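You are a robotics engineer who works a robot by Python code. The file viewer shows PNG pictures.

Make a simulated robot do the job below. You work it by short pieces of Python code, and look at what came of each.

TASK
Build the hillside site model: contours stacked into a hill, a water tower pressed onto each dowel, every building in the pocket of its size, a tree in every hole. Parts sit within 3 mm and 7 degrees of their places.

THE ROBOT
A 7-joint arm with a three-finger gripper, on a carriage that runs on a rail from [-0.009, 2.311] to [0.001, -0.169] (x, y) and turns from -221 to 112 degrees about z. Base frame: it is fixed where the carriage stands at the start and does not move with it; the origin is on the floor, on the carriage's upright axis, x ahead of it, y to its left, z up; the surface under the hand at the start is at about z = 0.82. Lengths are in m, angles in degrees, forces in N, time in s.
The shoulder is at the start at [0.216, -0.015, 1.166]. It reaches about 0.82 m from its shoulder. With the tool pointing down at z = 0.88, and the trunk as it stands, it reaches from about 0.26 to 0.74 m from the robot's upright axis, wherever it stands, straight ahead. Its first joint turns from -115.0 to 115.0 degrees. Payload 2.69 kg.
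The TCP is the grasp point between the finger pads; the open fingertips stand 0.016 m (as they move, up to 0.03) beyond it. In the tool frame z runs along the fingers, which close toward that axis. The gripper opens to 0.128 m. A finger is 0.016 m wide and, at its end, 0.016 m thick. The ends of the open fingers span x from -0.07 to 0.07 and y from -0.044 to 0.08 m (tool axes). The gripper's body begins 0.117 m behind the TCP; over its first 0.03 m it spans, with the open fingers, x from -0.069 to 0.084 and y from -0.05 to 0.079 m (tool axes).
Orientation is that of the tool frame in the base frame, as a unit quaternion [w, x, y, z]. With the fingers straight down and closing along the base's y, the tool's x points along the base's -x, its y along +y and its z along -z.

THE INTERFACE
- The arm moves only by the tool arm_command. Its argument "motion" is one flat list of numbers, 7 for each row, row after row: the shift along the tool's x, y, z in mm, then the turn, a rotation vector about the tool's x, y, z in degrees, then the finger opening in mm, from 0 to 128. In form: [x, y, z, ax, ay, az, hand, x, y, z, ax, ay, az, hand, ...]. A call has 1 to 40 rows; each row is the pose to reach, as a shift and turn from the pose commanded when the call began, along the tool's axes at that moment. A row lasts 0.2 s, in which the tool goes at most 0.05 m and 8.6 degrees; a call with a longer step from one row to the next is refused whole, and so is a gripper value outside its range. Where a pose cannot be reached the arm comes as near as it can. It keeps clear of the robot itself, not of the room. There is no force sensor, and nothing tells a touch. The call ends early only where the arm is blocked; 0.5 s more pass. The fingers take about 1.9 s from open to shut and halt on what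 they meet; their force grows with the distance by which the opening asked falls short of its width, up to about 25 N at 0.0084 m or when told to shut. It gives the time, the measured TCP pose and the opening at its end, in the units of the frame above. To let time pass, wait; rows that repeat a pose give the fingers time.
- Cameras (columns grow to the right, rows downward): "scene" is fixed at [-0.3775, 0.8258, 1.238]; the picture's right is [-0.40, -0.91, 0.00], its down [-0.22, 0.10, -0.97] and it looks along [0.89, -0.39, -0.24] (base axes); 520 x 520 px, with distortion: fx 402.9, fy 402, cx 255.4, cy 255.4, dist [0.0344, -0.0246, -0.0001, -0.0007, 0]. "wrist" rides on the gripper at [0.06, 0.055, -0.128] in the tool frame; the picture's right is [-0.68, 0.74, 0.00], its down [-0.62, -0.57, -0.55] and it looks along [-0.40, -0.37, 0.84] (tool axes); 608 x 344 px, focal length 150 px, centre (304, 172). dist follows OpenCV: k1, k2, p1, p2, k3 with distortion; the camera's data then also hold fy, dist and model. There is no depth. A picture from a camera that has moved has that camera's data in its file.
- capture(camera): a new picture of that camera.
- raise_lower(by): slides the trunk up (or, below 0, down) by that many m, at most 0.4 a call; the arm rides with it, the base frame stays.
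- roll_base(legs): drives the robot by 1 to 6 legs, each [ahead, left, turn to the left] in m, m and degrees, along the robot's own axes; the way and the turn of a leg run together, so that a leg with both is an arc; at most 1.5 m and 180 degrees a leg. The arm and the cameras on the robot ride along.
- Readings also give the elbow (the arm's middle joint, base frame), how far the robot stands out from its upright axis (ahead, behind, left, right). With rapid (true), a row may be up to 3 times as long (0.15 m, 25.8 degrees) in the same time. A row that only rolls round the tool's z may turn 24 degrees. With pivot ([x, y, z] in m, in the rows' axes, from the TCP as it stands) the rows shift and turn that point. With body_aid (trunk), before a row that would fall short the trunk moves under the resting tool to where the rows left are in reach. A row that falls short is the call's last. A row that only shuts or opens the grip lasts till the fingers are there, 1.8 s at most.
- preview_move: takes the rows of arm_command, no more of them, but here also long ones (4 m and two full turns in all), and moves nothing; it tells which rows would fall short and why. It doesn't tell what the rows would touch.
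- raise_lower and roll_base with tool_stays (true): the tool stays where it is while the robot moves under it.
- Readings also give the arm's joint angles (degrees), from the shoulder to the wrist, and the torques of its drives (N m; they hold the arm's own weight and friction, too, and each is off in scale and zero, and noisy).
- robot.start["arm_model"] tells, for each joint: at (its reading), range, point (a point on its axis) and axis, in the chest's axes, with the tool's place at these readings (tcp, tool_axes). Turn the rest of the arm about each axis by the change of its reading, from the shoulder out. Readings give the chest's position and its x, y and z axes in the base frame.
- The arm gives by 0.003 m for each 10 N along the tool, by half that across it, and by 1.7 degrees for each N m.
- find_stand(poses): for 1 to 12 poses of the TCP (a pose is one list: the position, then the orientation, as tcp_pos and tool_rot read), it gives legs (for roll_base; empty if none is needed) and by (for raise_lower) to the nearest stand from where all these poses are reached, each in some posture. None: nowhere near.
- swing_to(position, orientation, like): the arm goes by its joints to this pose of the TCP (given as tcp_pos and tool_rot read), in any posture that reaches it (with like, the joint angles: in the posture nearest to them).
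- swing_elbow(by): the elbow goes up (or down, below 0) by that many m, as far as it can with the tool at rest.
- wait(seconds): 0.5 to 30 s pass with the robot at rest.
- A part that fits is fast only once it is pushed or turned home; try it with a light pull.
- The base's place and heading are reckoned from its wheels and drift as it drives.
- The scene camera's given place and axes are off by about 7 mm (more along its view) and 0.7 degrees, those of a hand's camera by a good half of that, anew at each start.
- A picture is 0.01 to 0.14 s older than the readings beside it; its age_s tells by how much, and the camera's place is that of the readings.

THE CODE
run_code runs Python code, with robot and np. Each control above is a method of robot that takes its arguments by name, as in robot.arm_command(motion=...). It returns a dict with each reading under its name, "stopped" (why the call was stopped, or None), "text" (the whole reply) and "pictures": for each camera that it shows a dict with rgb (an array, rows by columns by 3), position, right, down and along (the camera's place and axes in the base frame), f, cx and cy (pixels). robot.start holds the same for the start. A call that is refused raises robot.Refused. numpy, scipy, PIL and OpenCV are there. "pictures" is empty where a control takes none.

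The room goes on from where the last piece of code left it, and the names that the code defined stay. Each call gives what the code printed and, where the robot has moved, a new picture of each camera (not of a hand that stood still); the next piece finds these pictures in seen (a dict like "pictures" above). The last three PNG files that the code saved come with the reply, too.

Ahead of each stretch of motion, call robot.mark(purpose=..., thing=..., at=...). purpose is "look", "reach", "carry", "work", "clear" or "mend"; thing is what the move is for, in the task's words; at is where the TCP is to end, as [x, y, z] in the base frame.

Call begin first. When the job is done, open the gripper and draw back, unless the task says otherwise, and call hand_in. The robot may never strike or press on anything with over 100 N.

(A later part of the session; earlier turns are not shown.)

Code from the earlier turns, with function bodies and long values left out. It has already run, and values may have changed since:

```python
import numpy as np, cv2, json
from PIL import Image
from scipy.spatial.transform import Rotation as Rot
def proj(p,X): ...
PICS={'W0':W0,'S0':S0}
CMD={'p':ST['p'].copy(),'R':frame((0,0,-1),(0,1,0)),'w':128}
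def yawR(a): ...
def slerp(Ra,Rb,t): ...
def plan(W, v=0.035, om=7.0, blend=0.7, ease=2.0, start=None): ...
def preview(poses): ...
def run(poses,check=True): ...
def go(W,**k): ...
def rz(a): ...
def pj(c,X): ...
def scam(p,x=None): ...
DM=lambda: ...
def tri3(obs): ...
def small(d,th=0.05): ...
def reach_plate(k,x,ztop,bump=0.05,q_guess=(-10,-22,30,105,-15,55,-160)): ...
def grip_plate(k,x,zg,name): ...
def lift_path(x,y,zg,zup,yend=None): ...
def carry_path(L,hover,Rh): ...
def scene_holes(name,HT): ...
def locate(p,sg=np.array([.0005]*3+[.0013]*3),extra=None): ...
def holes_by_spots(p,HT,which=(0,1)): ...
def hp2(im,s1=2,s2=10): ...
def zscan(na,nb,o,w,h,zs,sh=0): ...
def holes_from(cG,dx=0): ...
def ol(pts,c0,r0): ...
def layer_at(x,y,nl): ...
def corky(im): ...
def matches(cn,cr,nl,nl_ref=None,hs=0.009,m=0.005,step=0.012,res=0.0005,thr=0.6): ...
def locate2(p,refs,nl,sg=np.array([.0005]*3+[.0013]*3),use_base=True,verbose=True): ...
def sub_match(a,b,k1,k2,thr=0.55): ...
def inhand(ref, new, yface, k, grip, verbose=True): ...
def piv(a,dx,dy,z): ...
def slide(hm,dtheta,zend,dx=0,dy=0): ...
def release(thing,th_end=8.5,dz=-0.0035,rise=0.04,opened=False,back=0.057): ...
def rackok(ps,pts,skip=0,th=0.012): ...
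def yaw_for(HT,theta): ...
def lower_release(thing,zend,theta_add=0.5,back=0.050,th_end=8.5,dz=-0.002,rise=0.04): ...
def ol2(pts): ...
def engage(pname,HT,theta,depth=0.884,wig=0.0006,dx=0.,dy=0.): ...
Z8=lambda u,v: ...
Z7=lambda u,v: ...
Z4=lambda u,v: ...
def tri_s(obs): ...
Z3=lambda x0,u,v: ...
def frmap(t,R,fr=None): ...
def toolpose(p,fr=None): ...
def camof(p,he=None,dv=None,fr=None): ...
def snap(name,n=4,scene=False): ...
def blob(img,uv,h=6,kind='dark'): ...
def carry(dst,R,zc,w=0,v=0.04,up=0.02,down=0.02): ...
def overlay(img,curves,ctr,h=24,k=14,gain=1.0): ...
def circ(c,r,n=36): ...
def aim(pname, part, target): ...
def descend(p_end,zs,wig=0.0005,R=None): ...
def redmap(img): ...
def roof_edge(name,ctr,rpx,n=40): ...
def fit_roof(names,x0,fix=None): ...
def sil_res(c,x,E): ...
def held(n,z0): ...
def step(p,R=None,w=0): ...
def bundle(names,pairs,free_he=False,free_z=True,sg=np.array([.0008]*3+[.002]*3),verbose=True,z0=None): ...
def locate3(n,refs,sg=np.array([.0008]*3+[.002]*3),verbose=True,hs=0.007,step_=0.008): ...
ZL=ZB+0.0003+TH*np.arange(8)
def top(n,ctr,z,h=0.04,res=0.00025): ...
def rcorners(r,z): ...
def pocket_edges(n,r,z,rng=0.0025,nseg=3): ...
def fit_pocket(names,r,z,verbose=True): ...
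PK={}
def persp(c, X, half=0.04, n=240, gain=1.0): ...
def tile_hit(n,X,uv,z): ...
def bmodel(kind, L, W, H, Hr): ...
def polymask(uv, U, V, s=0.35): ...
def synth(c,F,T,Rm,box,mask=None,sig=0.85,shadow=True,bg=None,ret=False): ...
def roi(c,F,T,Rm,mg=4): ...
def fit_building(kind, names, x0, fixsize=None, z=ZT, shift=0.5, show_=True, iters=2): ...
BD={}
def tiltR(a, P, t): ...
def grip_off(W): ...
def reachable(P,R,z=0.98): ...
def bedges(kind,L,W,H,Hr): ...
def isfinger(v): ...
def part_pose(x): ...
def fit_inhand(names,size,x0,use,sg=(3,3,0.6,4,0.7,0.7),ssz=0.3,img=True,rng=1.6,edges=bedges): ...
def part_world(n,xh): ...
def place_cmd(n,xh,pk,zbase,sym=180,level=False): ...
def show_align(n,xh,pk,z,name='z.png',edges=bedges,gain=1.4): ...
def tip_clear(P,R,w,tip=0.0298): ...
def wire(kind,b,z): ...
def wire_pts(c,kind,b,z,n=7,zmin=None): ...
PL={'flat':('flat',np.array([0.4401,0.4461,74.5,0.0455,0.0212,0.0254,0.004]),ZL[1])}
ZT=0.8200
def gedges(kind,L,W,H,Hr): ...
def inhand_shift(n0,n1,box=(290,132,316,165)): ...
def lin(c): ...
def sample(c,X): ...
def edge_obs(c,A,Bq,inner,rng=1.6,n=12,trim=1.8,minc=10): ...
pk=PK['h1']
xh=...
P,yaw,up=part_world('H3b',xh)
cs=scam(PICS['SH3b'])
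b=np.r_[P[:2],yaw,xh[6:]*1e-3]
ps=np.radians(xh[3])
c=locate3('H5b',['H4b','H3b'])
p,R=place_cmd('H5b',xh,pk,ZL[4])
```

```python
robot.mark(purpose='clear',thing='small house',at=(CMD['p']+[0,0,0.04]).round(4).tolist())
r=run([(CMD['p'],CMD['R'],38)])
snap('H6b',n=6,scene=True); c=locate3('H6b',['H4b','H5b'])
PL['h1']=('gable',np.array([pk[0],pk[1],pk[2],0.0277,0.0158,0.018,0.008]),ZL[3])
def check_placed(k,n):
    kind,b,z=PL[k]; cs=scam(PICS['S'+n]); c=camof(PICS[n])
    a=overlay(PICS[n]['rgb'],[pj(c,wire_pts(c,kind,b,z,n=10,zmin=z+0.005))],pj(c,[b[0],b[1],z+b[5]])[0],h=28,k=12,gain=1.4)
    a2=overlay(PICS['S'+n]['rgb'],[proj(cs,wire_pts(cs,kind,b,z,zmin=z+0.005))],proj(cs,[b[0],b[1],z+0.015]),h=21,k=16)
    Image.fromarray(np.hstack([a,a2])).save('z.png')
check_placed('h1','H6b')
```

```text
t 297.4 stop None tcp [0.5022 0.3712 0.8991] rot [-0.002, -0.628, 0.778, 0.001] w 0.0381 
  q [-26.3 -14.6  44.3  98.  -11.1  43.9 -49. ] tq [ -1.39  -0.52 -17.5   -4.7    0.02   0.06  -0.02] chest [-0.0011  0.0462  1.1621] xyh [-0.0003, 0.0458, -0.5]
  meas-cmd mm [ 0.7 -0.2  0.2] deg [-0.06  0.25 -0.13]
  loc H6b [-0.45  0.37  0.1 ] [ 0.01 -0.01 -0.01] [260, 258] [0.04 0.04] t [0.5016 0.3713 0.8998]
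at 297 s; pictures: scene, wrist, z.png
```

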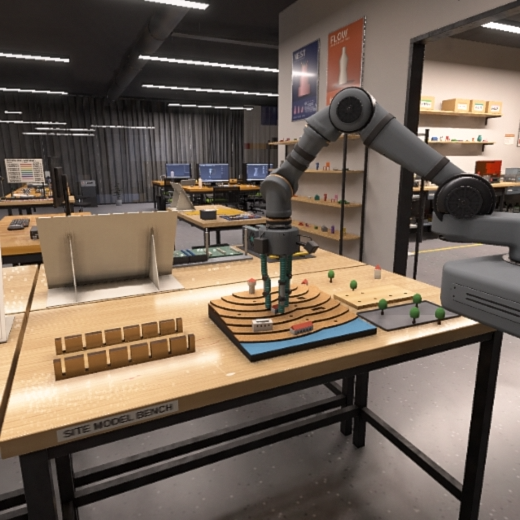

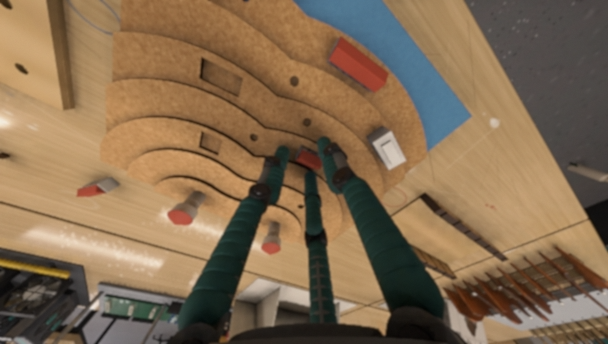

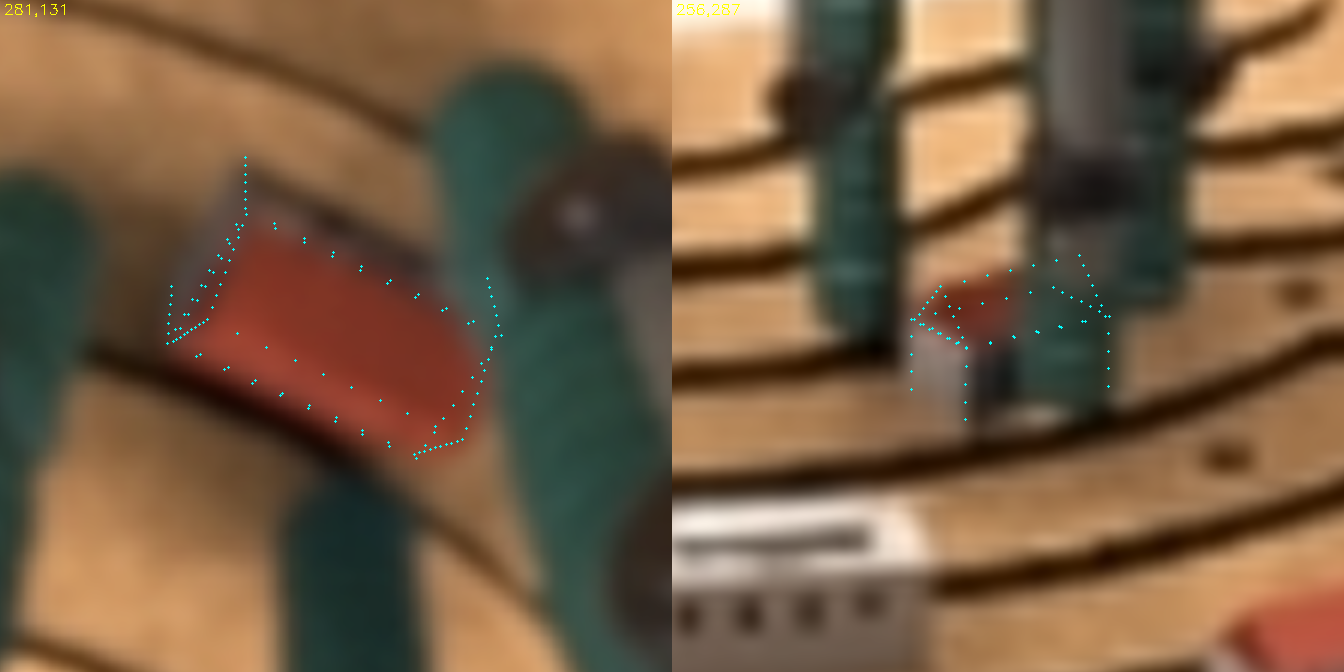

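```python
from scipy.optimize import minimize, brentq
def rho_min(L,W,psi):
    def need(xy):
        out=[]
        for az in (90,210,330):
            d=np.array([np.cos(np.radians(az-psi)),np.sin(np.radians(az-psi))])
            f=lambda rho: np.linalg.norm(np.maximum(np.abs(rho*d-xy)-[L/2,W/2],0))-8
            out.append(brentq(f,0,80) if f(0)<0 else 0)
        return max(out)
    s=minimize(need,[0.1,0.1],method='Nelder-Mead',options=dict(xatol=1e-3,fatol=1e-4,initial_simplex=[[0,0],[3,0],[0,3]])); return round(2*(s.fun-8),2),s.x.round(1)
print([(p,rho_min(20.6,20.6,p)) for p in (0,3,6,9,12,15)])
print([(p,rho_min(36.4,17.6,p)) for p in (0,5,10,20,25,30)])
b=BD['h2']; a=b[2]+30; ax=np.array([np.cos(np.radians(b[2])),np.sin(np.radians(b[2])),0])
G=np.array([b[0],b[1],ZT+0.016])+ax*0.0068   # point on the tool axis at grip height
for t in (4,5,6):
    Rg=tiltR(a,G,t); Pg=G-Rg[:,2]*(0.0298-0.005); print(t,Pg,reachable(Pg,Rg)[1][:100])
```

```text
[(0, (np.float64(25.38), array([-0. ,  2.4]))), (3, (np.float64(25.35), array([-0.2,  2.3]))), (6, (np.float64(25.23), array([-0.5,  2.2]))), (9, (np.float64(25.08), array([-0.9,  2. ]))), (12, (np.float64(24.98), array([-1.2,  1.7]))), (15, (np.float64(24.95), array([-1.5,  1.5])))]
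[(0, (np.float64(28.79), array([0.7, 5.6]))), (5, (np.float64(26.81), array([5.3, 4.5]))), (10, (np.float64(25.29), array([9.4, 3.5]))), (20, (np.float64(23.4), array([7. , 1.7]))), (25, (np.float64(22.95), array([7.6, 0.8]))), (30, (np.float64(22.8), array([7.4, 0. ])))]
4 [0.7598 0.1343 0.8607] would fall short: row 3 (row 3: the arm is stretched; short by 0.005 m and 1.0 degrees; no clear pos
5 [0.7593 0.1342 0.8607] every row is in reach
6 [0.7589 0.1342 0.8607] every row is in reach
at 297 s; pictures: scene, wrist
```

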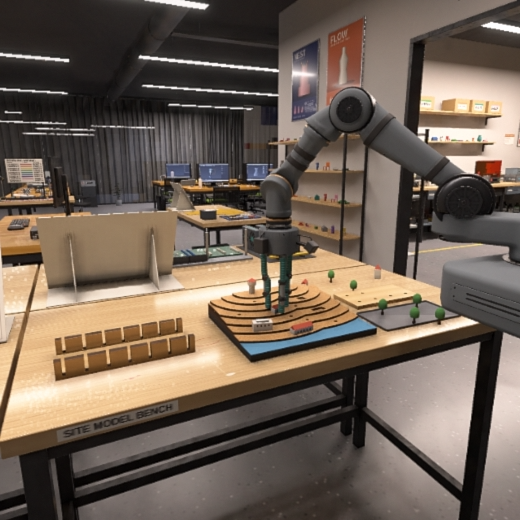

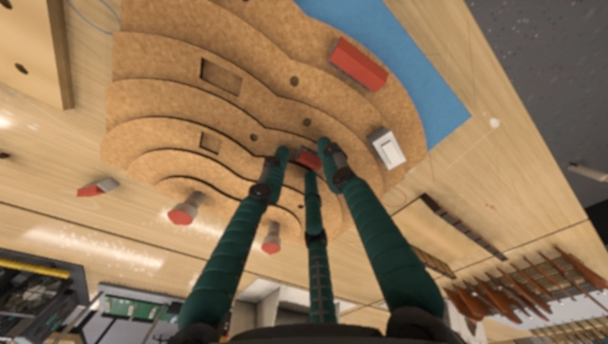

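```python
Rg=tiltR(a,G,5); Pg=G-ax*0.0008-Rg[:,2]*(0.0298-0.005)
robot.mark(purpose='reach',thing='second house',at=Pg.round(4).tolist())
p0=CMD['p'].copy()
r=go([(p0+[0,0,0.035],CMD['R'],38,0.025),(np.array([0.52,0.31,0.96]),yawR(65),40),(np.array([0.60,0.195,0.96]),slerp(yawR(79),Rg,0.6),40),(Pg-Rg[:,2]*0.06+[-0.02,0.005,0],slerp(yawR(79),Rg,0.97),40),(Pg-Rg[:,2]*0.036,Rg,40,0.025)],v=0.045,om=7.5)
snap('J0',n=6,scene=True)
x,ims=fit_building('gable',['J0'],BD['h2'],fixsize=0.6,shift=0.02,z=ZT)
Image.fromarray(np.hstack([cv2.resize(i,(560,560),interpolation=cv2.INTER_CUBIC) for i in ims])).save('z.png')
```

```text
t 301.4 stop None tcp [0.7546 0.1342 0.8957] rot [0.041, 0.103, 0.994, 0.014] w 0.0391 
  q [ -9.    1.9  74.2  32.  -22.7  81.5  -5. ] tq [ -1.18   0.36 -22.69  -6.76   0.08  -0.04   0.  ] chest [-0.0011  0.0463  1.1622] xyh [-0.0003, 0.0458, -0.5]
  meas-cmd mm [-1.1  0.  -0.9] deg [0.16 0.07 0.18]
gable [754.1 140.4 -42.4  36.5  17.7  21.4   8.2] shifts [0. 0.]
at 301 s; pictures: scene, wrist, z.png
```

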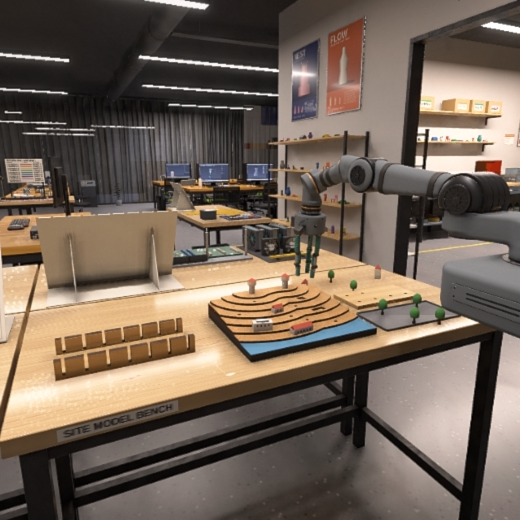

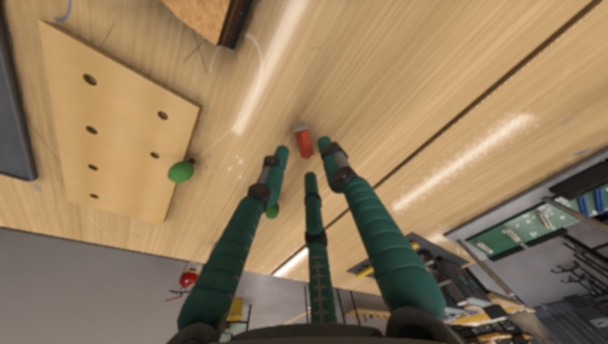

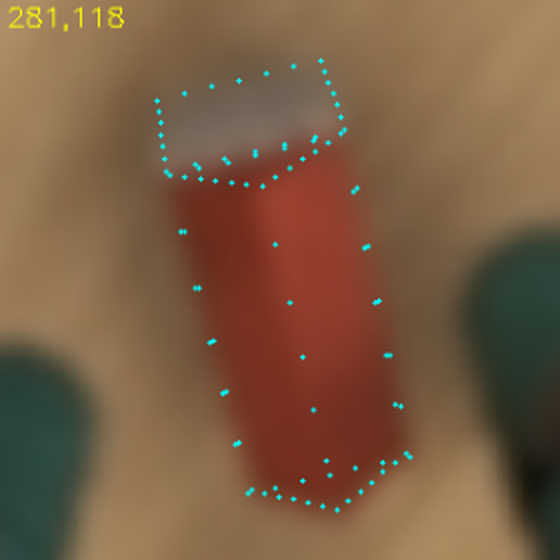

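```python
Pg=Pg+np.array([-0.0010,0.0009,0.0003])
r=run(plan([(Pg,Rg,38)],v=0.02)+[(Pg,Rg,0)])
snap('J1',n=6,scene=True)
c=camof(PICS['J1']); print(c['t'])
Image.fromarray(overlay(PICS['J1']['rgb'],[],(305,150),h=30,k=14,gain=1.5)).save('z.png')
```

```text
t 303.2 stop None tcp [0.7584 0.1358 0.8611] rot [0.041, 0.103, 0.994, 0.013] w 0.0231 
  q [ -8.4   1.   81.5  24.4 -23.   82.   -4.8] tq [ -1.    -0.06 -22.42  -6.85   0.01   0.1   -0.08] chest [-0.0012  0.0462  1.1622] xyh [-0.0003, 0.0458, -0.5]
  meas-cmd mm [0.7 0.1 0.1] deg [0.05 0.08 0.17]
[0.7577 0.136  0.8612]
at 303 s; pictures: scene, wrist, z.png
```

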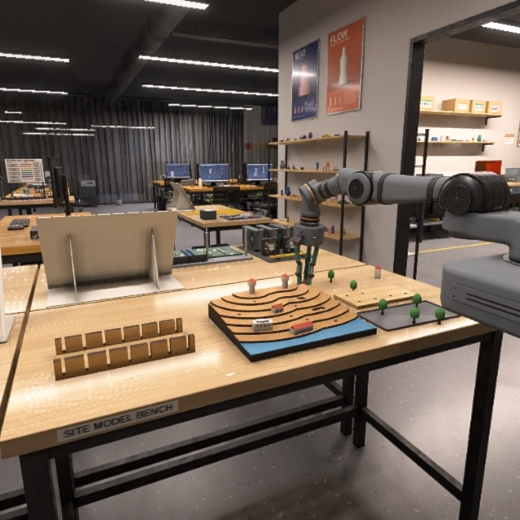

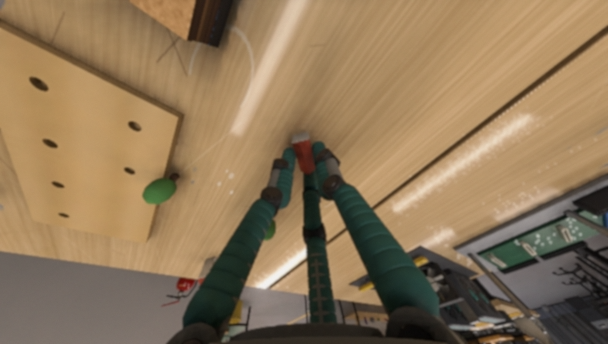

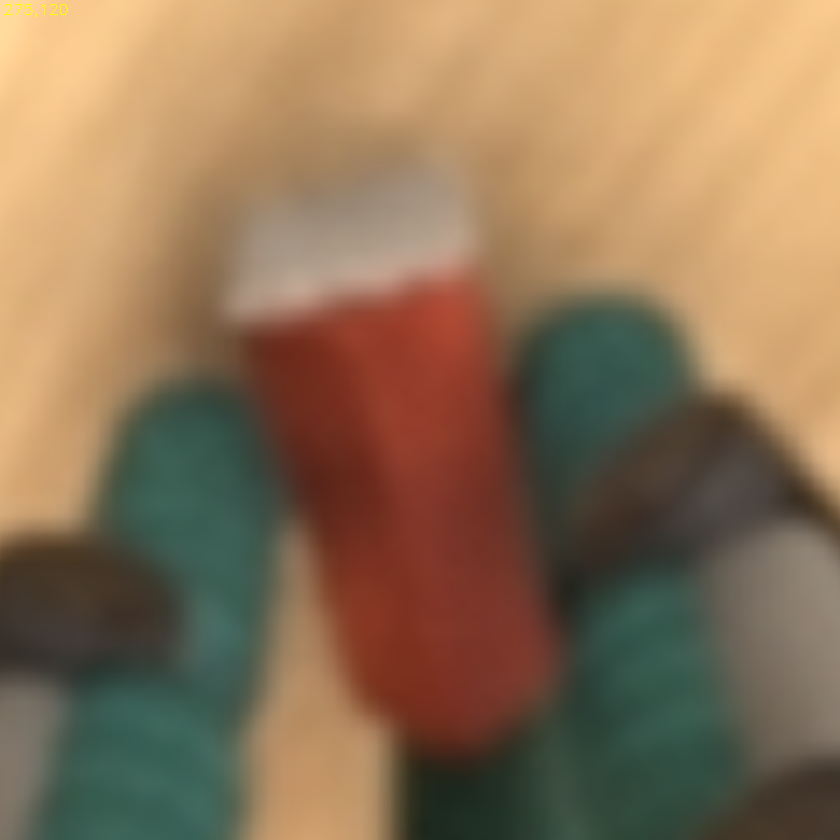

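```python
pk=PK['h2']; xh=np.array([5.8,3.35,41.0,30,0,0,36.5,17.9,21.4,8.2]); Rp=yawR(pk[2]-180+30); T,_=part_pose(xh); Pp=np.array([pk[0],pk[1],ZL[3]])-Rp@T
robot.mark(purpose='carry',thing='second house to its pocket',at=(Pp-[0,0,0.004]).round(4).tolist())
p0=CMD['p'].copy()
r=go([(p0-Rg[:,2]*0.035,Rg,0,0.025),(np.array([0.70,0.15,0.95]),slerp(Rg,Rp,0.25),0),(np.array([0.52,0.24,0.955]),slerp(Rg,Rp,0.95),0),(Pp+[0,0,0.025],Rp,0,0.025)],v=0.045,om=7.5)
snap('J2',n=8,scene=True)
c=locate3('J2',['B2','B5','N7','H2b'])
C=rcorners(pk,ZL[3]); L=np.vstack([np.linspace(C[i],C[(i+1)%4],10) for i in range(4)])
cs=scam(PICS['SJ2']); P,yaw,up=part_world('J2',xh); b=np.r_[P[:2],yaw,xh[6:]*1e-3]
Image.fromarray(np.hstack([overlay(PICS['J2']['rgb'],[pj(c,L)],(304,146),h=30,k=12,gain=1.3),overlay(PICS['SJ2']['rgb'],[proj(cs,wire_pts(cs,'gable',b,P[2]))],proj(cs,P+[0,0,0.012]),h=18,k=20,gain=1.2)])).save('z2.png')
xh=fit_inhand(['J1','J2'],xh[6:]*1e-3,xh[:6],[['ty','tfy','tx','g3','g4','v1','v2','bx']]*2,sg=(2,2,0.6,4,2,2),ssz=0.3,edges=gedges,rng=1.8)
```

```text
t 306.1 stop None tcp [0.4849 0.2545 0.9255] rot [0.0, 0.425, 0.905, 0.002] w 0.0231 
  q [-41.1  21.9  30.9 119.7  -8.1  34.   59.9] tq [ -1.72   0.23 -14.3   -4.28  -0.17   0.     0.  ] chest [0.0004 0.0466 1.1613] xyh [-0.0003, 0.0458, -0.5]
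  meas-cmd mm [-0.   1.3  1.7] deg [ 0.21 -0.1  -0.01]
  loc J2 [ 0.24 -0.51 -1.17] [-0.03  0.11 -0.08] [144, 127, 155, 177] [0.14 0.12] t [0.4843 0.2534 0.9238]
[ 6.23  3.33 40.29 30.27 -0.33  1.48 37.03 18.03 21.73  8.34] [('J1', 'ty', 25, -0.14), ('J1', 'tfy', 18, 0.1), ('J1', 'tx', 14, -0.12), ('J1', 'g3', 6, 0.11), ('J1', 'g4', 4, -0.1), ('J1', 'v1', 3, 0.17), ('J1', 'v2', 5, -0.17), ('J2', 'ty', 16, -0.27), ('J2', 'tfy', 19, -0.03), ('J2', 'tx', 14, 0.11), ('J2', 'g3', 6, 0.13), ('J2', 'g4', 1, -0.01), ('J2', 'v1', 4, 0.07), ('J2', 'v2', 5, 0.04), ('J2', 'bx', 13, 0.05)]
at 306 s; pictures: scene, wrist, z2.png, z.png
```

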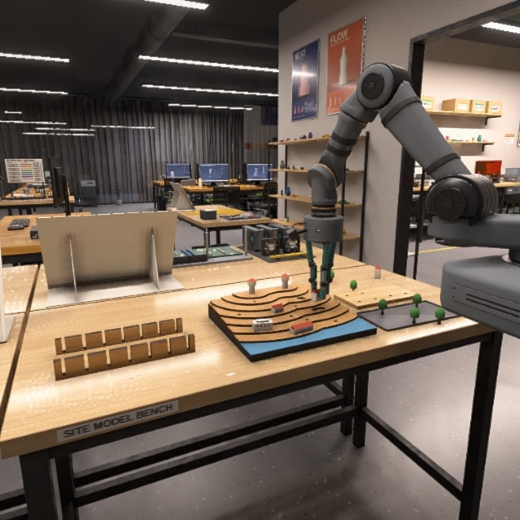

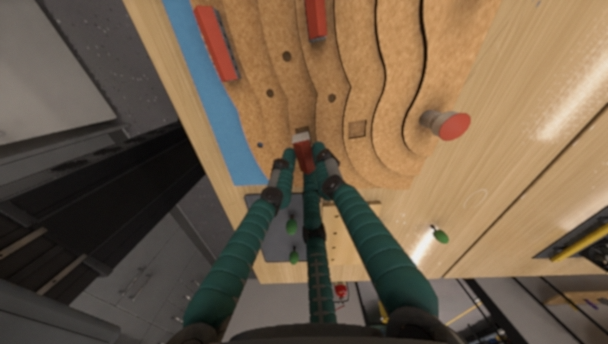

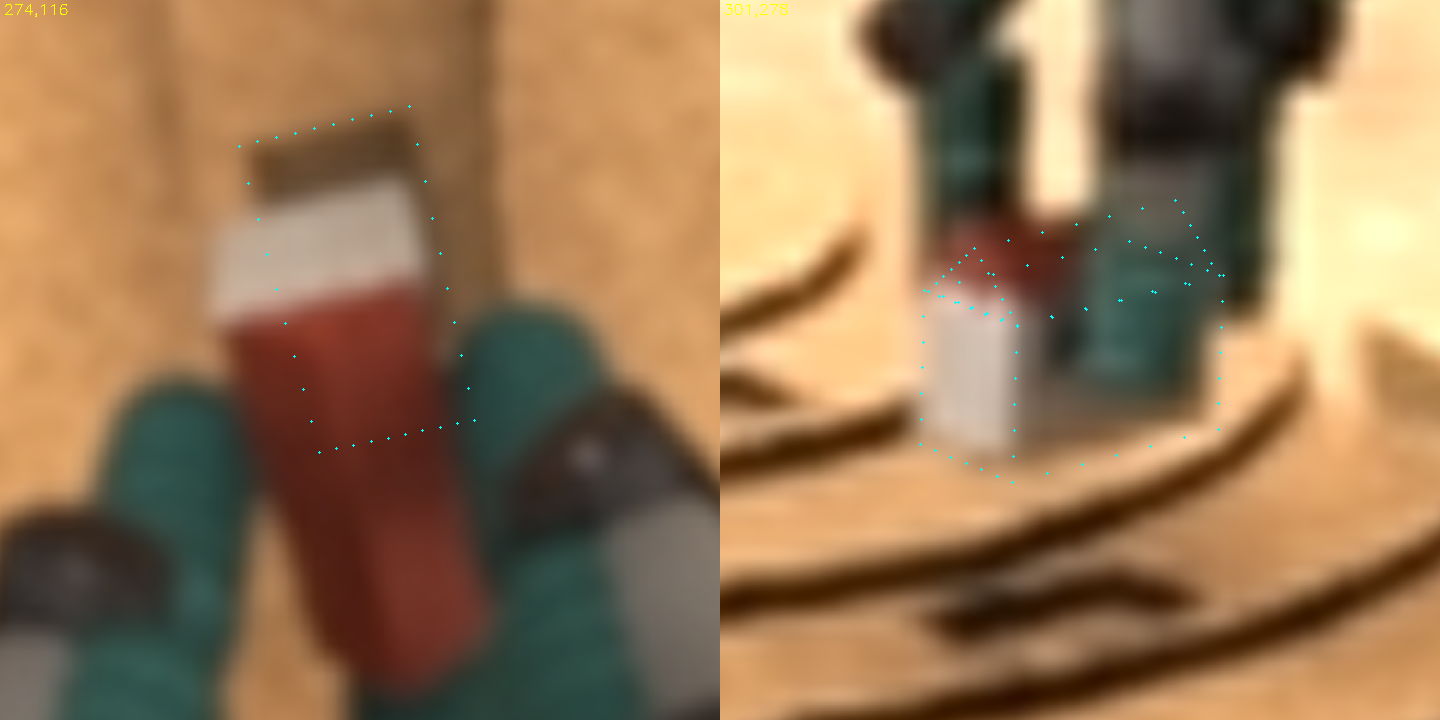

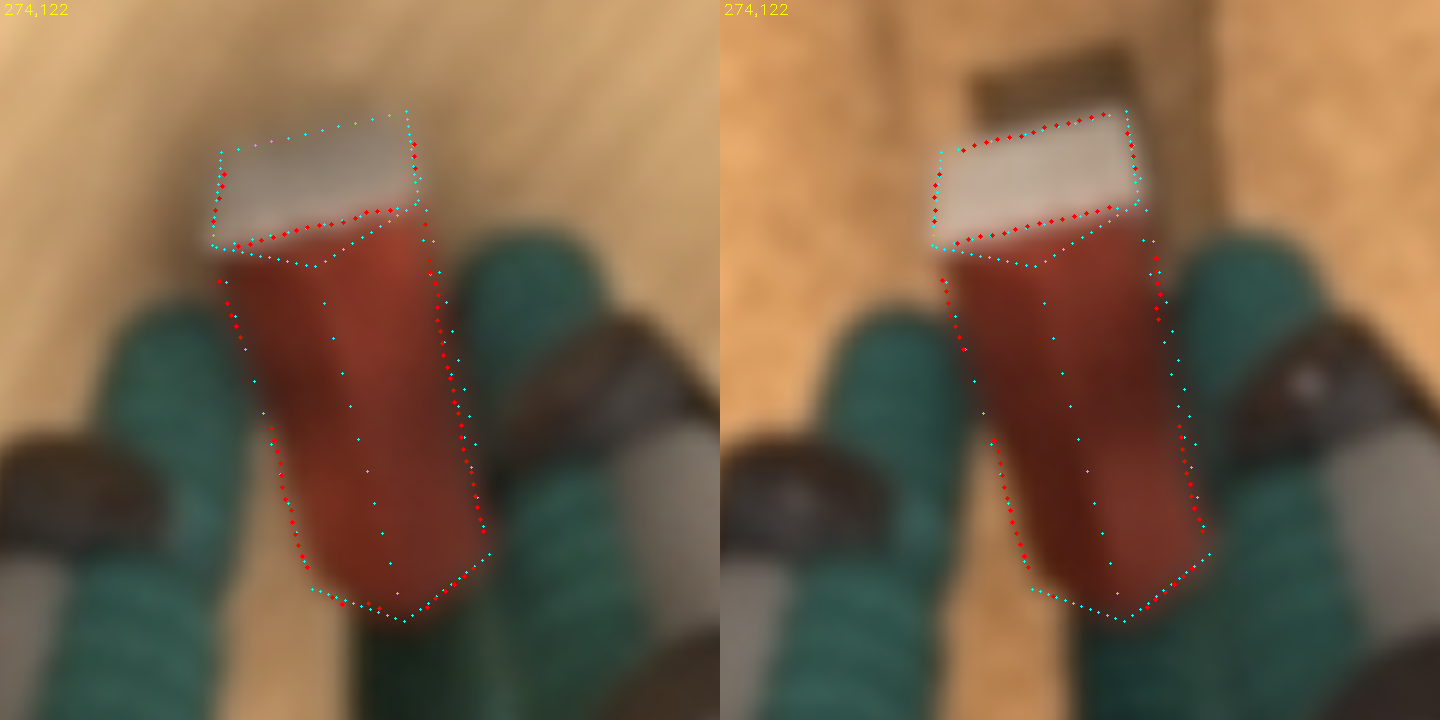

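```python
xh=np.array([6.5,3.48,39.9,30.2,-0.4,1.3,36.6,17.9,21.7,8.3])
p,R=place_cmd('J2',xh,pk,ZL[3]+0.002,level=True)
r=go([(p,R,0)],v=0.018)
snap('J3',n=8,scene=True); c=locate3('J3',['J2','B5','H2b']); p,R=place_cmd('J3',xh,pk,ZL[3]); show_align('J3',xh,pk,ZL[3],edges=gedges,gain=1.4); print(tip_clear(c['t'],c['R'],23))
```

```text
part off by [-1.    0.88 24.08] yaw -0.33 tilt [ 0.63 -1.46]
t 307.1 stop None tcp [0.4857 0.2543 0.9007] rot [0.009, 0.421, 0.907, -0.008] w 0.0231 
  q [-42.7  22.6  35.  119.4 -10.7  29.5  64.9] tq [ -1.33   0.26 -14.17  -3.64   0.05  -0.02  -0.05] chest [0.0003 0.0466 1.1613] xyh [-0.0003, 0.0458, -0.5]
  meas-cmd mm [0.2 0.9 0.8] deg [0.19 0.08 0.17]
  loc J3 [ 0.61  0.09 -0.61] [-0.06 -0.01  0.04] [194, 111, 164] [0.1  0.09] t [0.4856 0.2545 0.901 ]
  part off by [0.58 0.93 3.18] yaw 0.17 tilt [0.05 0.08]
[np.float64(7.3), np.float64(13.9), np.float64(13.2)]
at 307 s; pictures: scene, wrist, z.png
```

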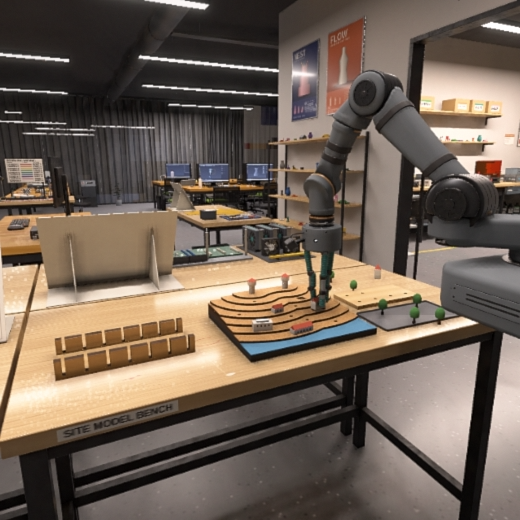

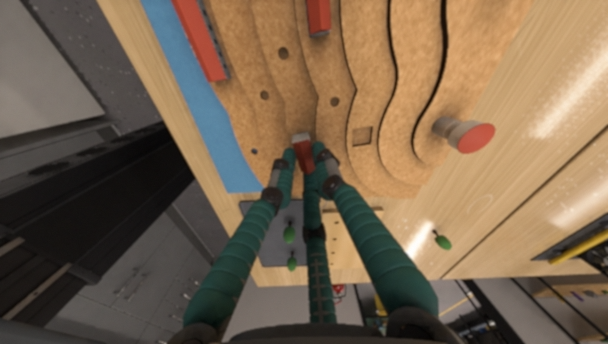

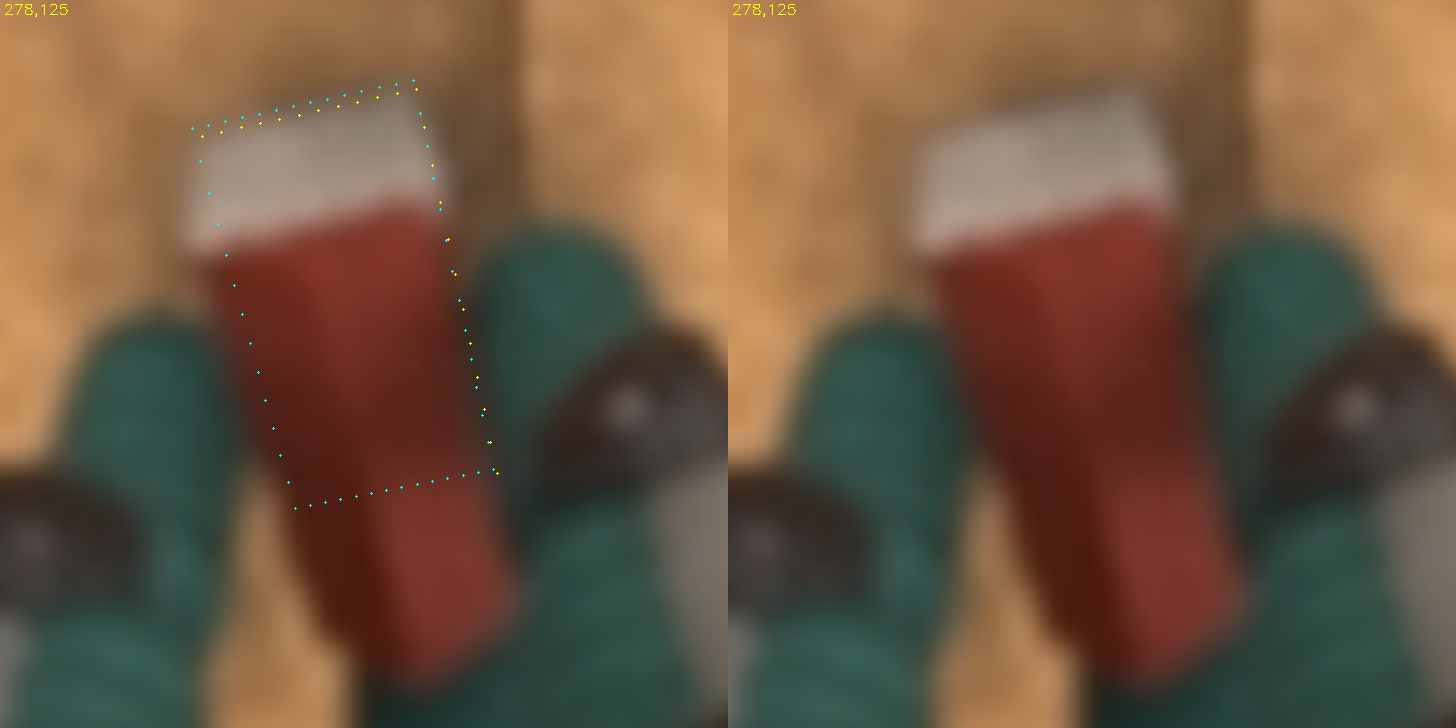

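```python
r=run([(p+[0,0,0.002],R,0),(p+[0,0,0.0007],R,0),(p-[0,0,0.0006],R,0),(p-[0,0,0.002],R,0),(p-[0,0,0.0033],R,0)])
snap('J4',n=6,scene=True); c=locate3('J4',['J2','J3']); p,R=place_cmd('J4',xh,pk,ZL[3]); print(tip_clear(c['t'],c['R'],23),tip_clear(c['t'],c['R'],36),inhand_shift('J3','J4',(293,136,315,172)))
```

```text
t 308.6 stop None tcp [0.4852 0.2533 0.8932] rot [0.009, 0.421, 0.907, -0.008] w 0.0231 
  q [-42.7  22.9  36.2 119.7 -10.4  27.9  65.2] tq [ -1.45   0.06 -14.66  -3.94  -0.14   0.03  -0.02] chest [0.0002 0.0467 1.1613] xyh [-0.0003, 0.0458, -0.5]
  meas-cmd mm [ 0.3  0.8 -0.2] deg [0.19 0.08 0.35]
  loc J4 [-0.41 -0.39  0.61] [ 0.01 -0.05 -0.01] [182, 199] [0.07 0.06] t [0.4852 0.2529 0.8946]
  part off by [ 0.26 -0.59 -3.27] yaw 0.18 tilt [0.02 0.02]
[np.float64(0.9), np.float64(7.5), np.float64(6.7)] [np.float64(0.8), np.float64(7.6), np.float64(6.6)] [-0.05 -0.11]
at 309 s; pictures: scene, wrist
```

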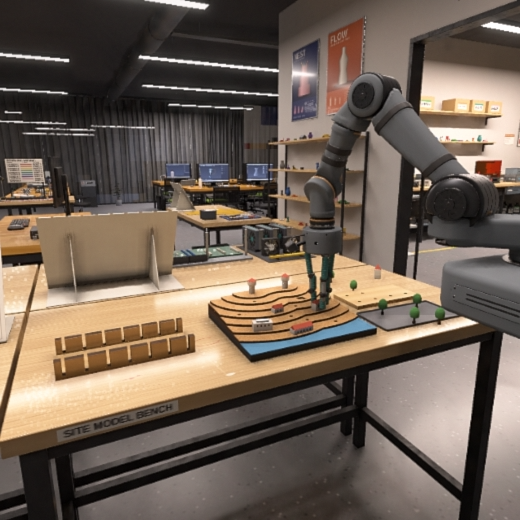

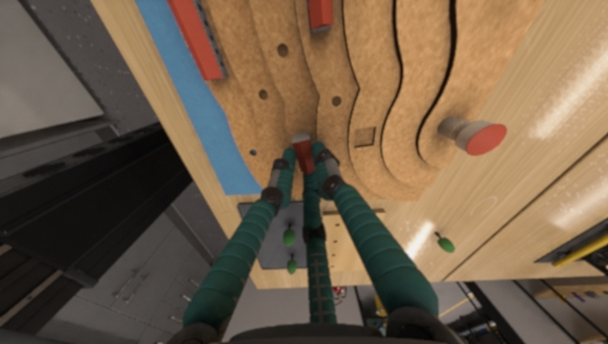

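```python
robot.mark(purpose='clear',thing='second house',at=(CMD['p']+[0,0,0.04]).round(4).tolist())
r=run([(CMD['p'],CMD['R'],37)])
snap('J5',n=6,scene=True); c=locate3('J5',['J4','J3'])
PL['h2']=('gable',np.array([pk[0],pk[1],pk[2],0.0366,0.0179,0.0215,0.0083]),ZL[2]); check_placed('h2','J5')
b=BD['sq']
for a in (36,-54):
  for t in (7,8,9,10):
    R0=yawR(a); G=np.array([b[0],b[1],ZT+0.024])+R0@np.array([np.cos(np.radians(30)),np.sin(np.radians(30)),0])*0.0021*-1
    Rg=tiltR(a,G,t); Pg=G-Rg[:,2]*(0.0298-0.010); t_=preview([(CMD['p']+[0,0,0.05],CMD['R'],44),(np.array([0.62,0.0,0.96]),slerp(CMD['R'],Rg,0.6),44),(Pg-Rg[:,2]*0.05,Rg,44),(Pg,Rg,44)]); print(a,t,Pg,t_[:100])
```

```text
t 309.1 stop None tcp [0.4866 0.2537 0.8942] rot [0.009, 0.421, 0.907, -0.008] w 0.0366 
  q [-42.5  22.8  36.3 119.5 -10.4  28.   65. ] tq [ -1.18  -0.35 -14.35  -3.82  -0.07  -0.03   0.  ] chest [0.0002 0.0466 1.1613] xyh [-0.0003, 0.0458, -0.5]
  meas-cmd mm [1.7 1.2 0.8] deg [0.19 0.08 0.35]
  loc J5 [ 0.01 -0.86 -0.54] [-0.    0.06 -0.05] [174, 176] [0.05 0.05] t [0.4863 0.2525 0.8941]
36 7 [ 0.7463 -0.1671  0.8637] every row is in reach
36 8 [ 0.746  -0.167   0.8636] every row is in reach
36 9 [ 0.7457 -0.1668  0.8636] every row is in reach
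36 10 [ 0.7454 -0.1667  0.8635] every row is in reach
-54 7 [ 0.7445 -0.1694  0.8637] every row is in reach
-54 8 [ 0.7442 -0.1693  0.8636] every row is in reach
-54 9 [ 0.7438 -0.1691  0.8636] every row is in reach
-54 10 [ 0.7435 -0.169   0.8635] every row is in reach
at 309 s; pictures: scene, wrist, z.png
```

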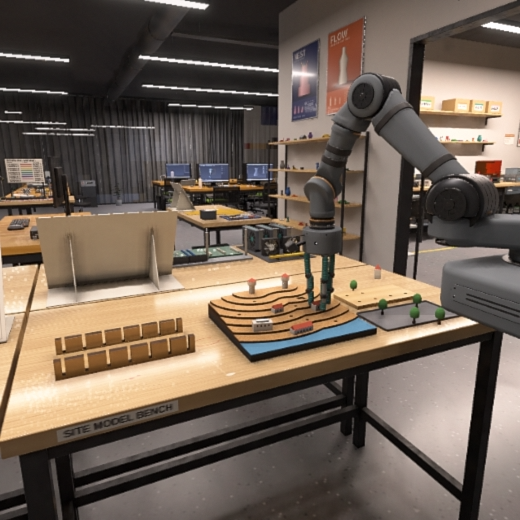

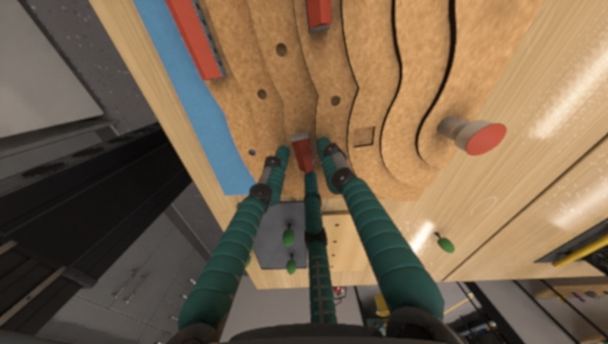

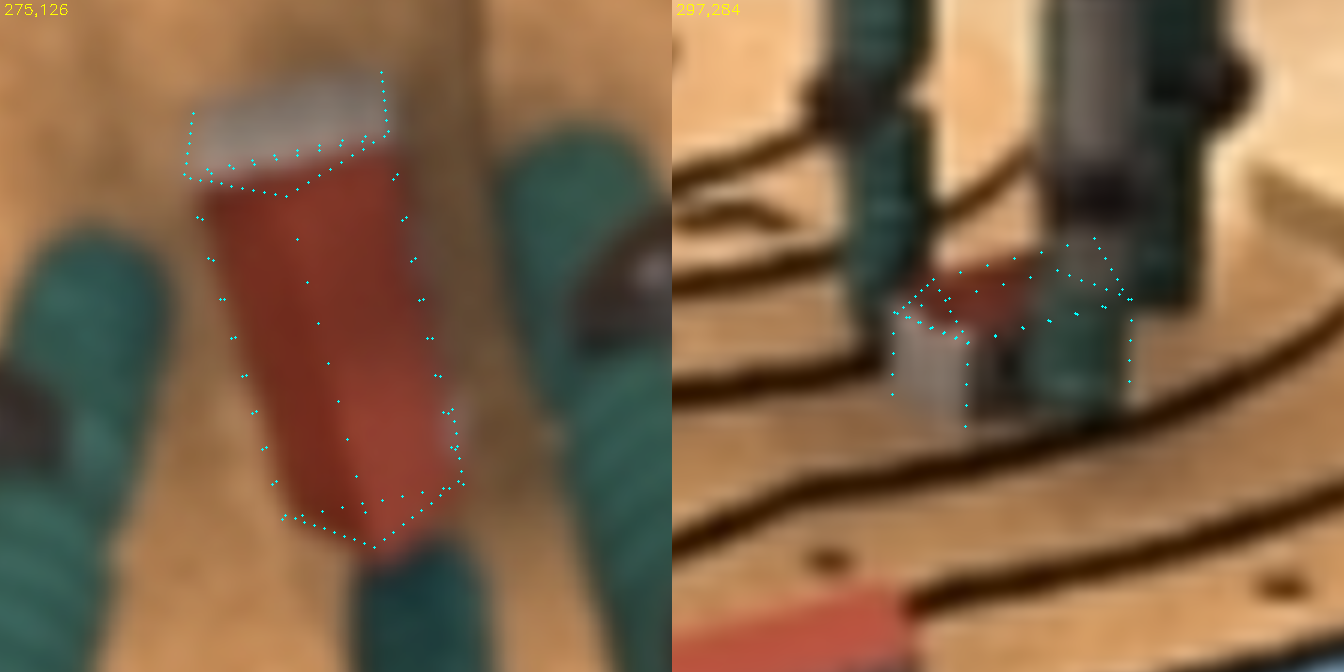

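```python
a=-54; d30=np.array([np.cos(np.radians(30)),np.sin(np.radians(30)),0])
G=np.array([b[0],b[1],ZT+0.024])-yawR(a)@d30*0.0021; Rg=tiltR(a,G,7.2); Pg=G-Rg[:,2]*(0.0298-0.010)
robot.mark(purpose='reach',thing='square tower building',at=Pg.round(4).tolist())
p0=CMD['p'].copy(); R0=CMD['R']
r=go([(p0+[0,0,0.035],R0,37,0.025),(np.array([0.52,0.19,0.955]),slerp(R0,Rg,0.15),42),(Pg-Rg[:,2]*0.07+[-0.03,0.045,0],slerp(R0,Rg,0.97),48),(Pg-Rg[:,2]*0.048,Rg,48,0.025)],v=0.045,om=7.5)
snap('Q0',n=6,scene=True)
x,ims=fit_building('sq',['Q0'],BD['sq'],fixsize=0.6,shift=0.02,z=ZT)
Image.fromarray(np.hstack([cv2.resize(i,(560,560),interpolation=cv2.INTER_CUBIC) for i in ims])).save('z.png')
```

```text
t 312.9 stop None tcp [ 0.7396 -0.165   0.9111] rot [0.061, 0.455, 0.889, 0.008] w 0.0473 
  q [ 13.7   4.   74.4  28.  -24.3  83.7  12. ] tq [ -0.73  -0.61 -22.72  -7.24  -0.11  -0.03  -0.03] chest [0.0001 0.0469 1.1613] xyh [-0.0003, 0.0459, -0.5]
  meas-cmd mm [ 0.8  2.2 -0.2] deg [ 0.21  0.08 -0.2 ]
sq [ 748.  -168.8   54.5   20.7   20.7   35.2   17.6] shifts [0. 0.]
at 313 s; pictures: scene, wrist, z.png
```

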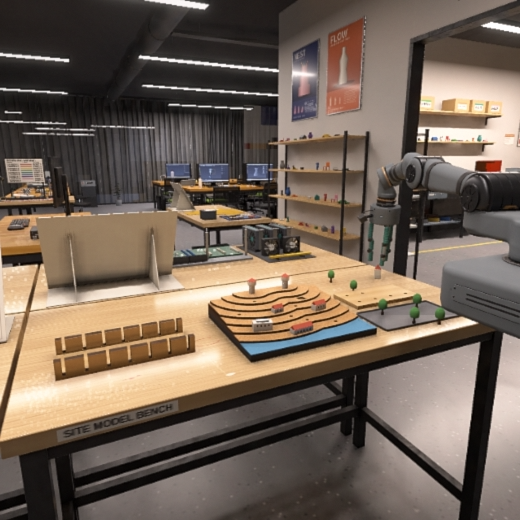

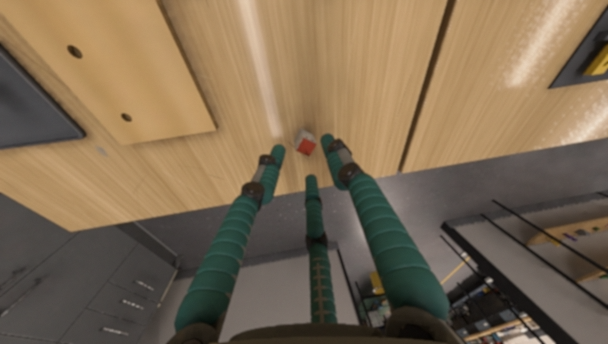

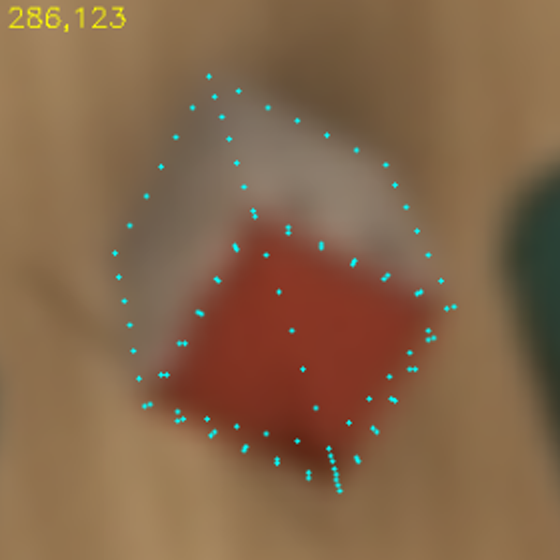

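```python
a=-50.5; G=np.array([0.7472,-0.1703,ZT+0.0245])-yawR(a)@d30*0.0021; Rg=tiltR(a,G,7.2); Pg=G-Rg[:,2]*(0.0298-0.010)
r=run(plan([(Pg,Rg,44)],v=0.02)+[(Pg,Rg,0)])
snap('Q1',n=6,scene=True)
c=camof(PICS['Q1']); print(c['t'])
Image.fromarray(overlay(PICS['Q1']['rgb'],[],(305,154),h=30,k=14,gain=1.5)).save('z.png')
```

```text
NOT RUN: would fall short: row 5 (row 5: the arm is stretched; short by 0.005 m and 0.0 degrees; no clear posture reaches the last pose from here; it does with the tool turned by [9.0, -12.0, 2.0] degrees about the base axes; with body_aid the robot looks for a place from which the rows are in reach)
[ 0.7396 -0.1659  0.9116]
at 313 s; pictures: scene, wrist, z.png
```

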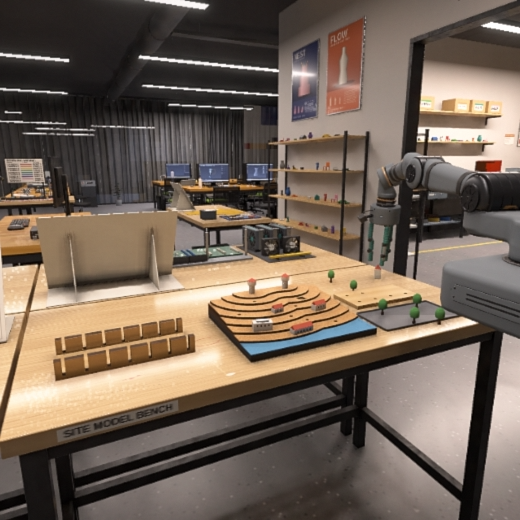

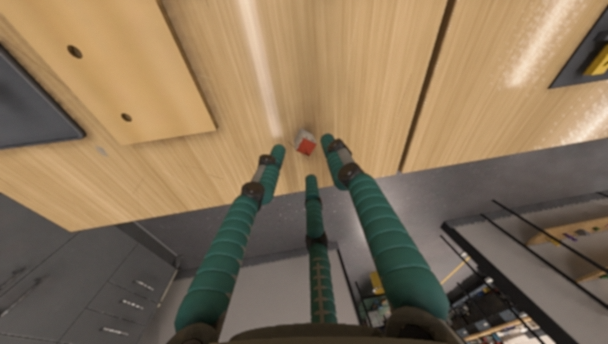

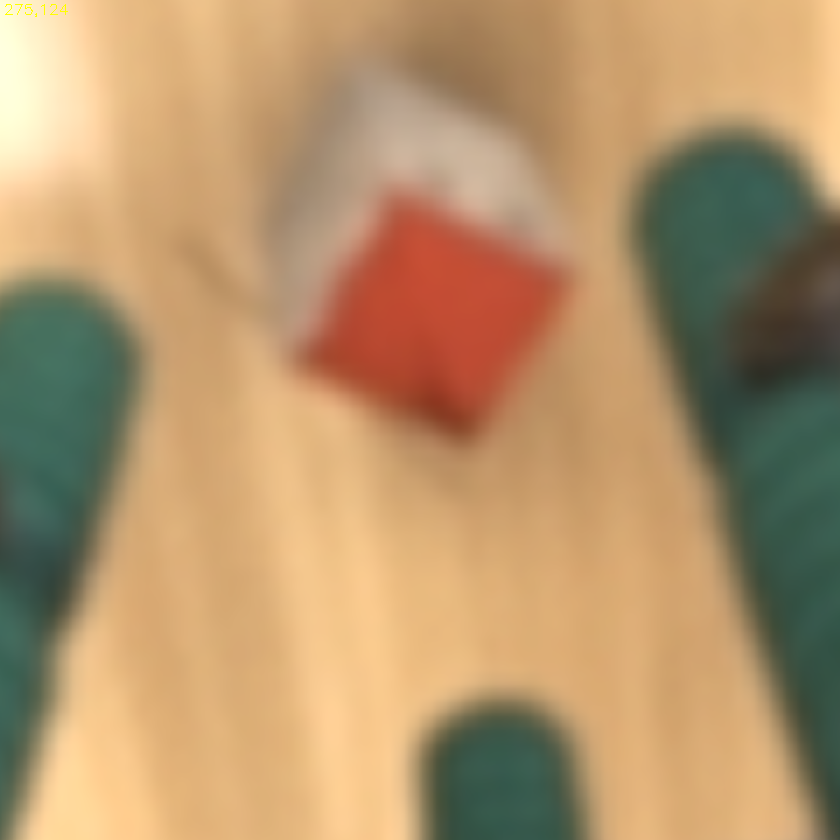

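```python
for t in (8.5,9,9.5,10):
    Rg=tiltR(a,G,t); Pg=G-Rg[:,2]*(0.0298-0.010); poses=plan([(Pg,Rg,44)],v=0.02)+[(Pg,Rg,0)]
    if 'every row' in preview(poses+[(Pg+[0.003,-0.001,0],Rg,0)]): break
print(t); r=run(poses)
snap('Q1',n=6,scene=True)
c=camof(PICS['Q1']); print(c['t'])
Image.fromarray(overlay(PICS['Q1']['rgb'],[],(305,154),h=30,k=14,gain=1.5)).save('z.png')
```

```text
8.5
t 315.1 stop None tcp [ 0.7454 -0.1708  0.8623] rot [0.073, 0.424, 0.903, 0.005] w 0.0264 
  q [ 13.4   4.5  79.7  28.2 -21.4  75.1  11.2] tq [ -1.32  -0.25 -22.74  -7.16   0.03  -0.1   -0.01] chest [0.0002 0.0466 1.1613] xyh [-0.0003, 0.0458, -0.5]
  meas-cmd mm [ 0.6  0.5 -1.8] deg [-0.03  0.13  0.19]
[ 0.7452 -0.1708  0.8624]
at 315 s; pictures: scene, wrist, z.png
```

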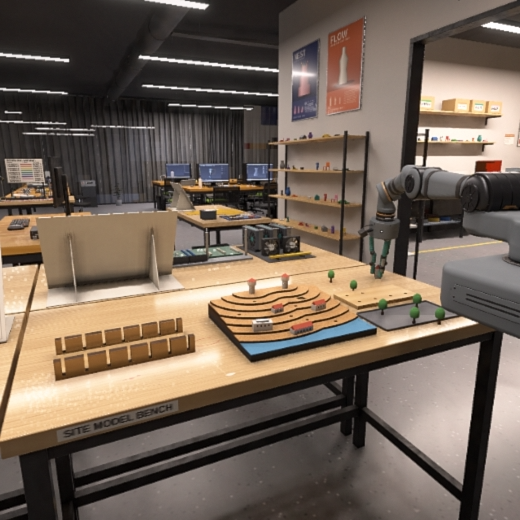

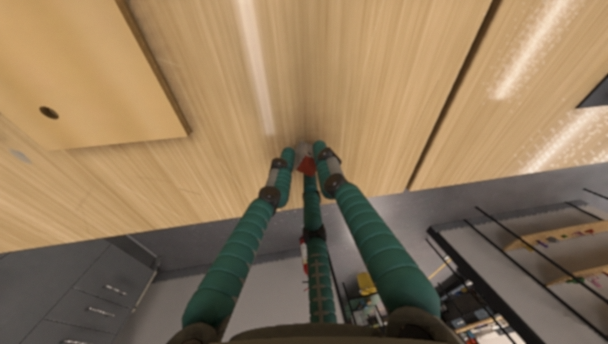

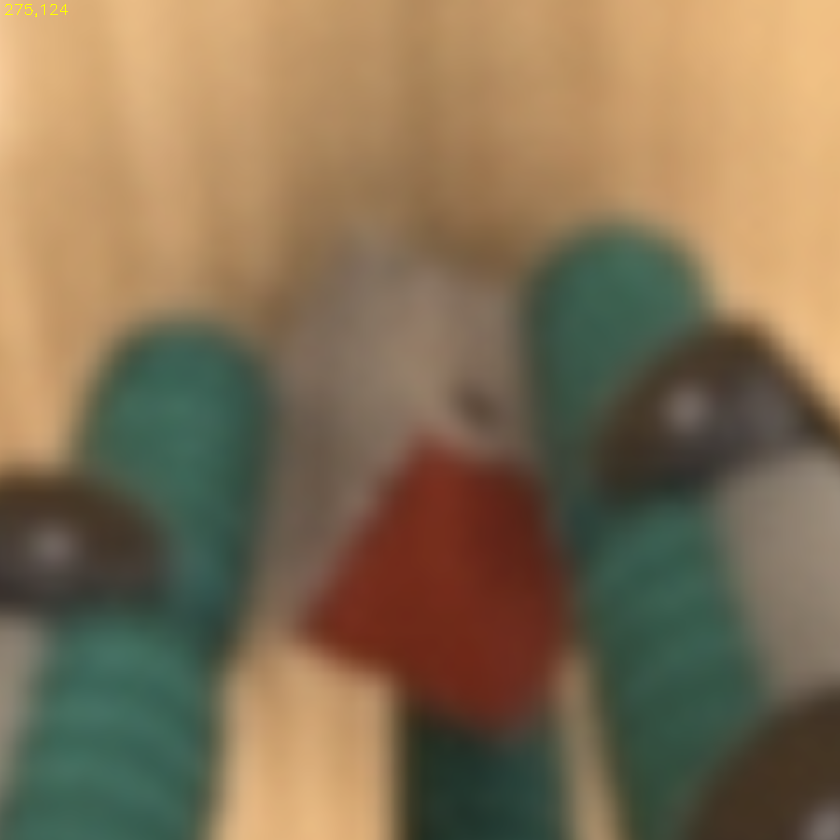

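```python
def sedges(kind,L,W,H,Hr):
    a=b=(L+W)/4; s=0.0005; a2=b2=a-s
    E={'bx':((a,-b,0),(a,b,0)),'by':((a,b,0),(-a,b,0)),'ty':((a2,b2,H),(-a2,b2,H)),'tfy':((-a2,-b2,H),(a2,-b2,H)),'tx':((a2,-b2,H),(a2,b2,H)),'tfx':((-a2,-b2,H),(-a2,b2,H)),
       'h1':((a2,b2,H),(0,0,H+Hr)),'h2':((a2,-b2,H),(0,0,H+Hr)),'h3':((-a2,b2,H),(0,0,H+Hr)),'v1':((a,b,0),(a,b,H)),'v2':((a,-b,0),(a,-b,H)),'v3':((-a,b,0),(-a,b,H))}
    return {k:np.array(v,float) for k,v in E.items()}
def world_to_x(n,b,z):
    c=camof(PICS[n]); T=c['R'].T@(np.array([b[0],b[1],z])-c['t']); M=c['R'].T@rz(b[2])@np.diag([1.,-1.,1.])@np.diag([1.,1.,-1.])
    rv=np.cross([0,0,1.],M[:,2]); M2=Rot.from_rotvec(-rv).as_matrix()@M; return np.r_[T*1e3,(np.degrees(np.arctan2(M2[1,0],M2[0,0]))+45)%90-45,np.degrees(rv[:2])]
xq=world_to_x('Q0',x,ZT); print(xq)
x0_=fit_inhand(['Q0'],(0.0207,0.0207,0.0352,0.0176),xq,[['bx','by','tx','ty','tfy','tfx','v1','v2','v3']],sg=(2,2,0.7,4,0.2,0.2),ssz=0.6,edges=sedges,rng=1.8)
Image.open('z.png').save('z2.png')
xq=world_to_x('Q1',x,ZT); print(xq)
xh=fit_inhand(['Q1'],x0_[6:]*1e-3,xq,[['bx','by','tx','ty','tfy','tfx','v1','v2']],sg=(3,3,0.9,6,5,5),ssz=0.15,edges=sedges,rng=2.2)
```

```text
[  2.0992  -1.227   91.968  -18.7177   3.9672   5.795 ]
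[  2.31  -1.61  91.77 -17.61   4.17   5.8   21.59  21.59  35.1   17.6 ] [('Q0', 'bx', 3, 0.4), ('Q0', 'by', 10, -0.13), ('Q0', 'tx', 12, -0.05), ('Q0', 'ty', 12, 0.36), ('Q0', 'tfy', 11, 0.06), ('Q0', 'tfx', 12, 0.08), ('Q0', 'v1', 2, -0.47), ('Q0', 'v2', 3, -0.1), ('Q0', 'v3', 4, -0.14)]
[  5.1645   0.4512  42.2136 -14.9023   4.0679   7.2501]
[  5.7   -2.49  42.73 -17.19   7.13  12.39  21.54  21.54  35.08  17.6 ] [('Q1', 'bx', 4, 0.05), ('Q1', 'by', 4, -0.14), ('Q1', 'tx', 15, -0.01), ('Q1', 'ty', 4, -0.04), ('Q1', 'tfy', 6, -0.0), ('Q1', 'tfx', 2, -0.66), ('Q1', 'v2', 4, -0.18)]
at 315 s; pictures: z2.png, z.png
```

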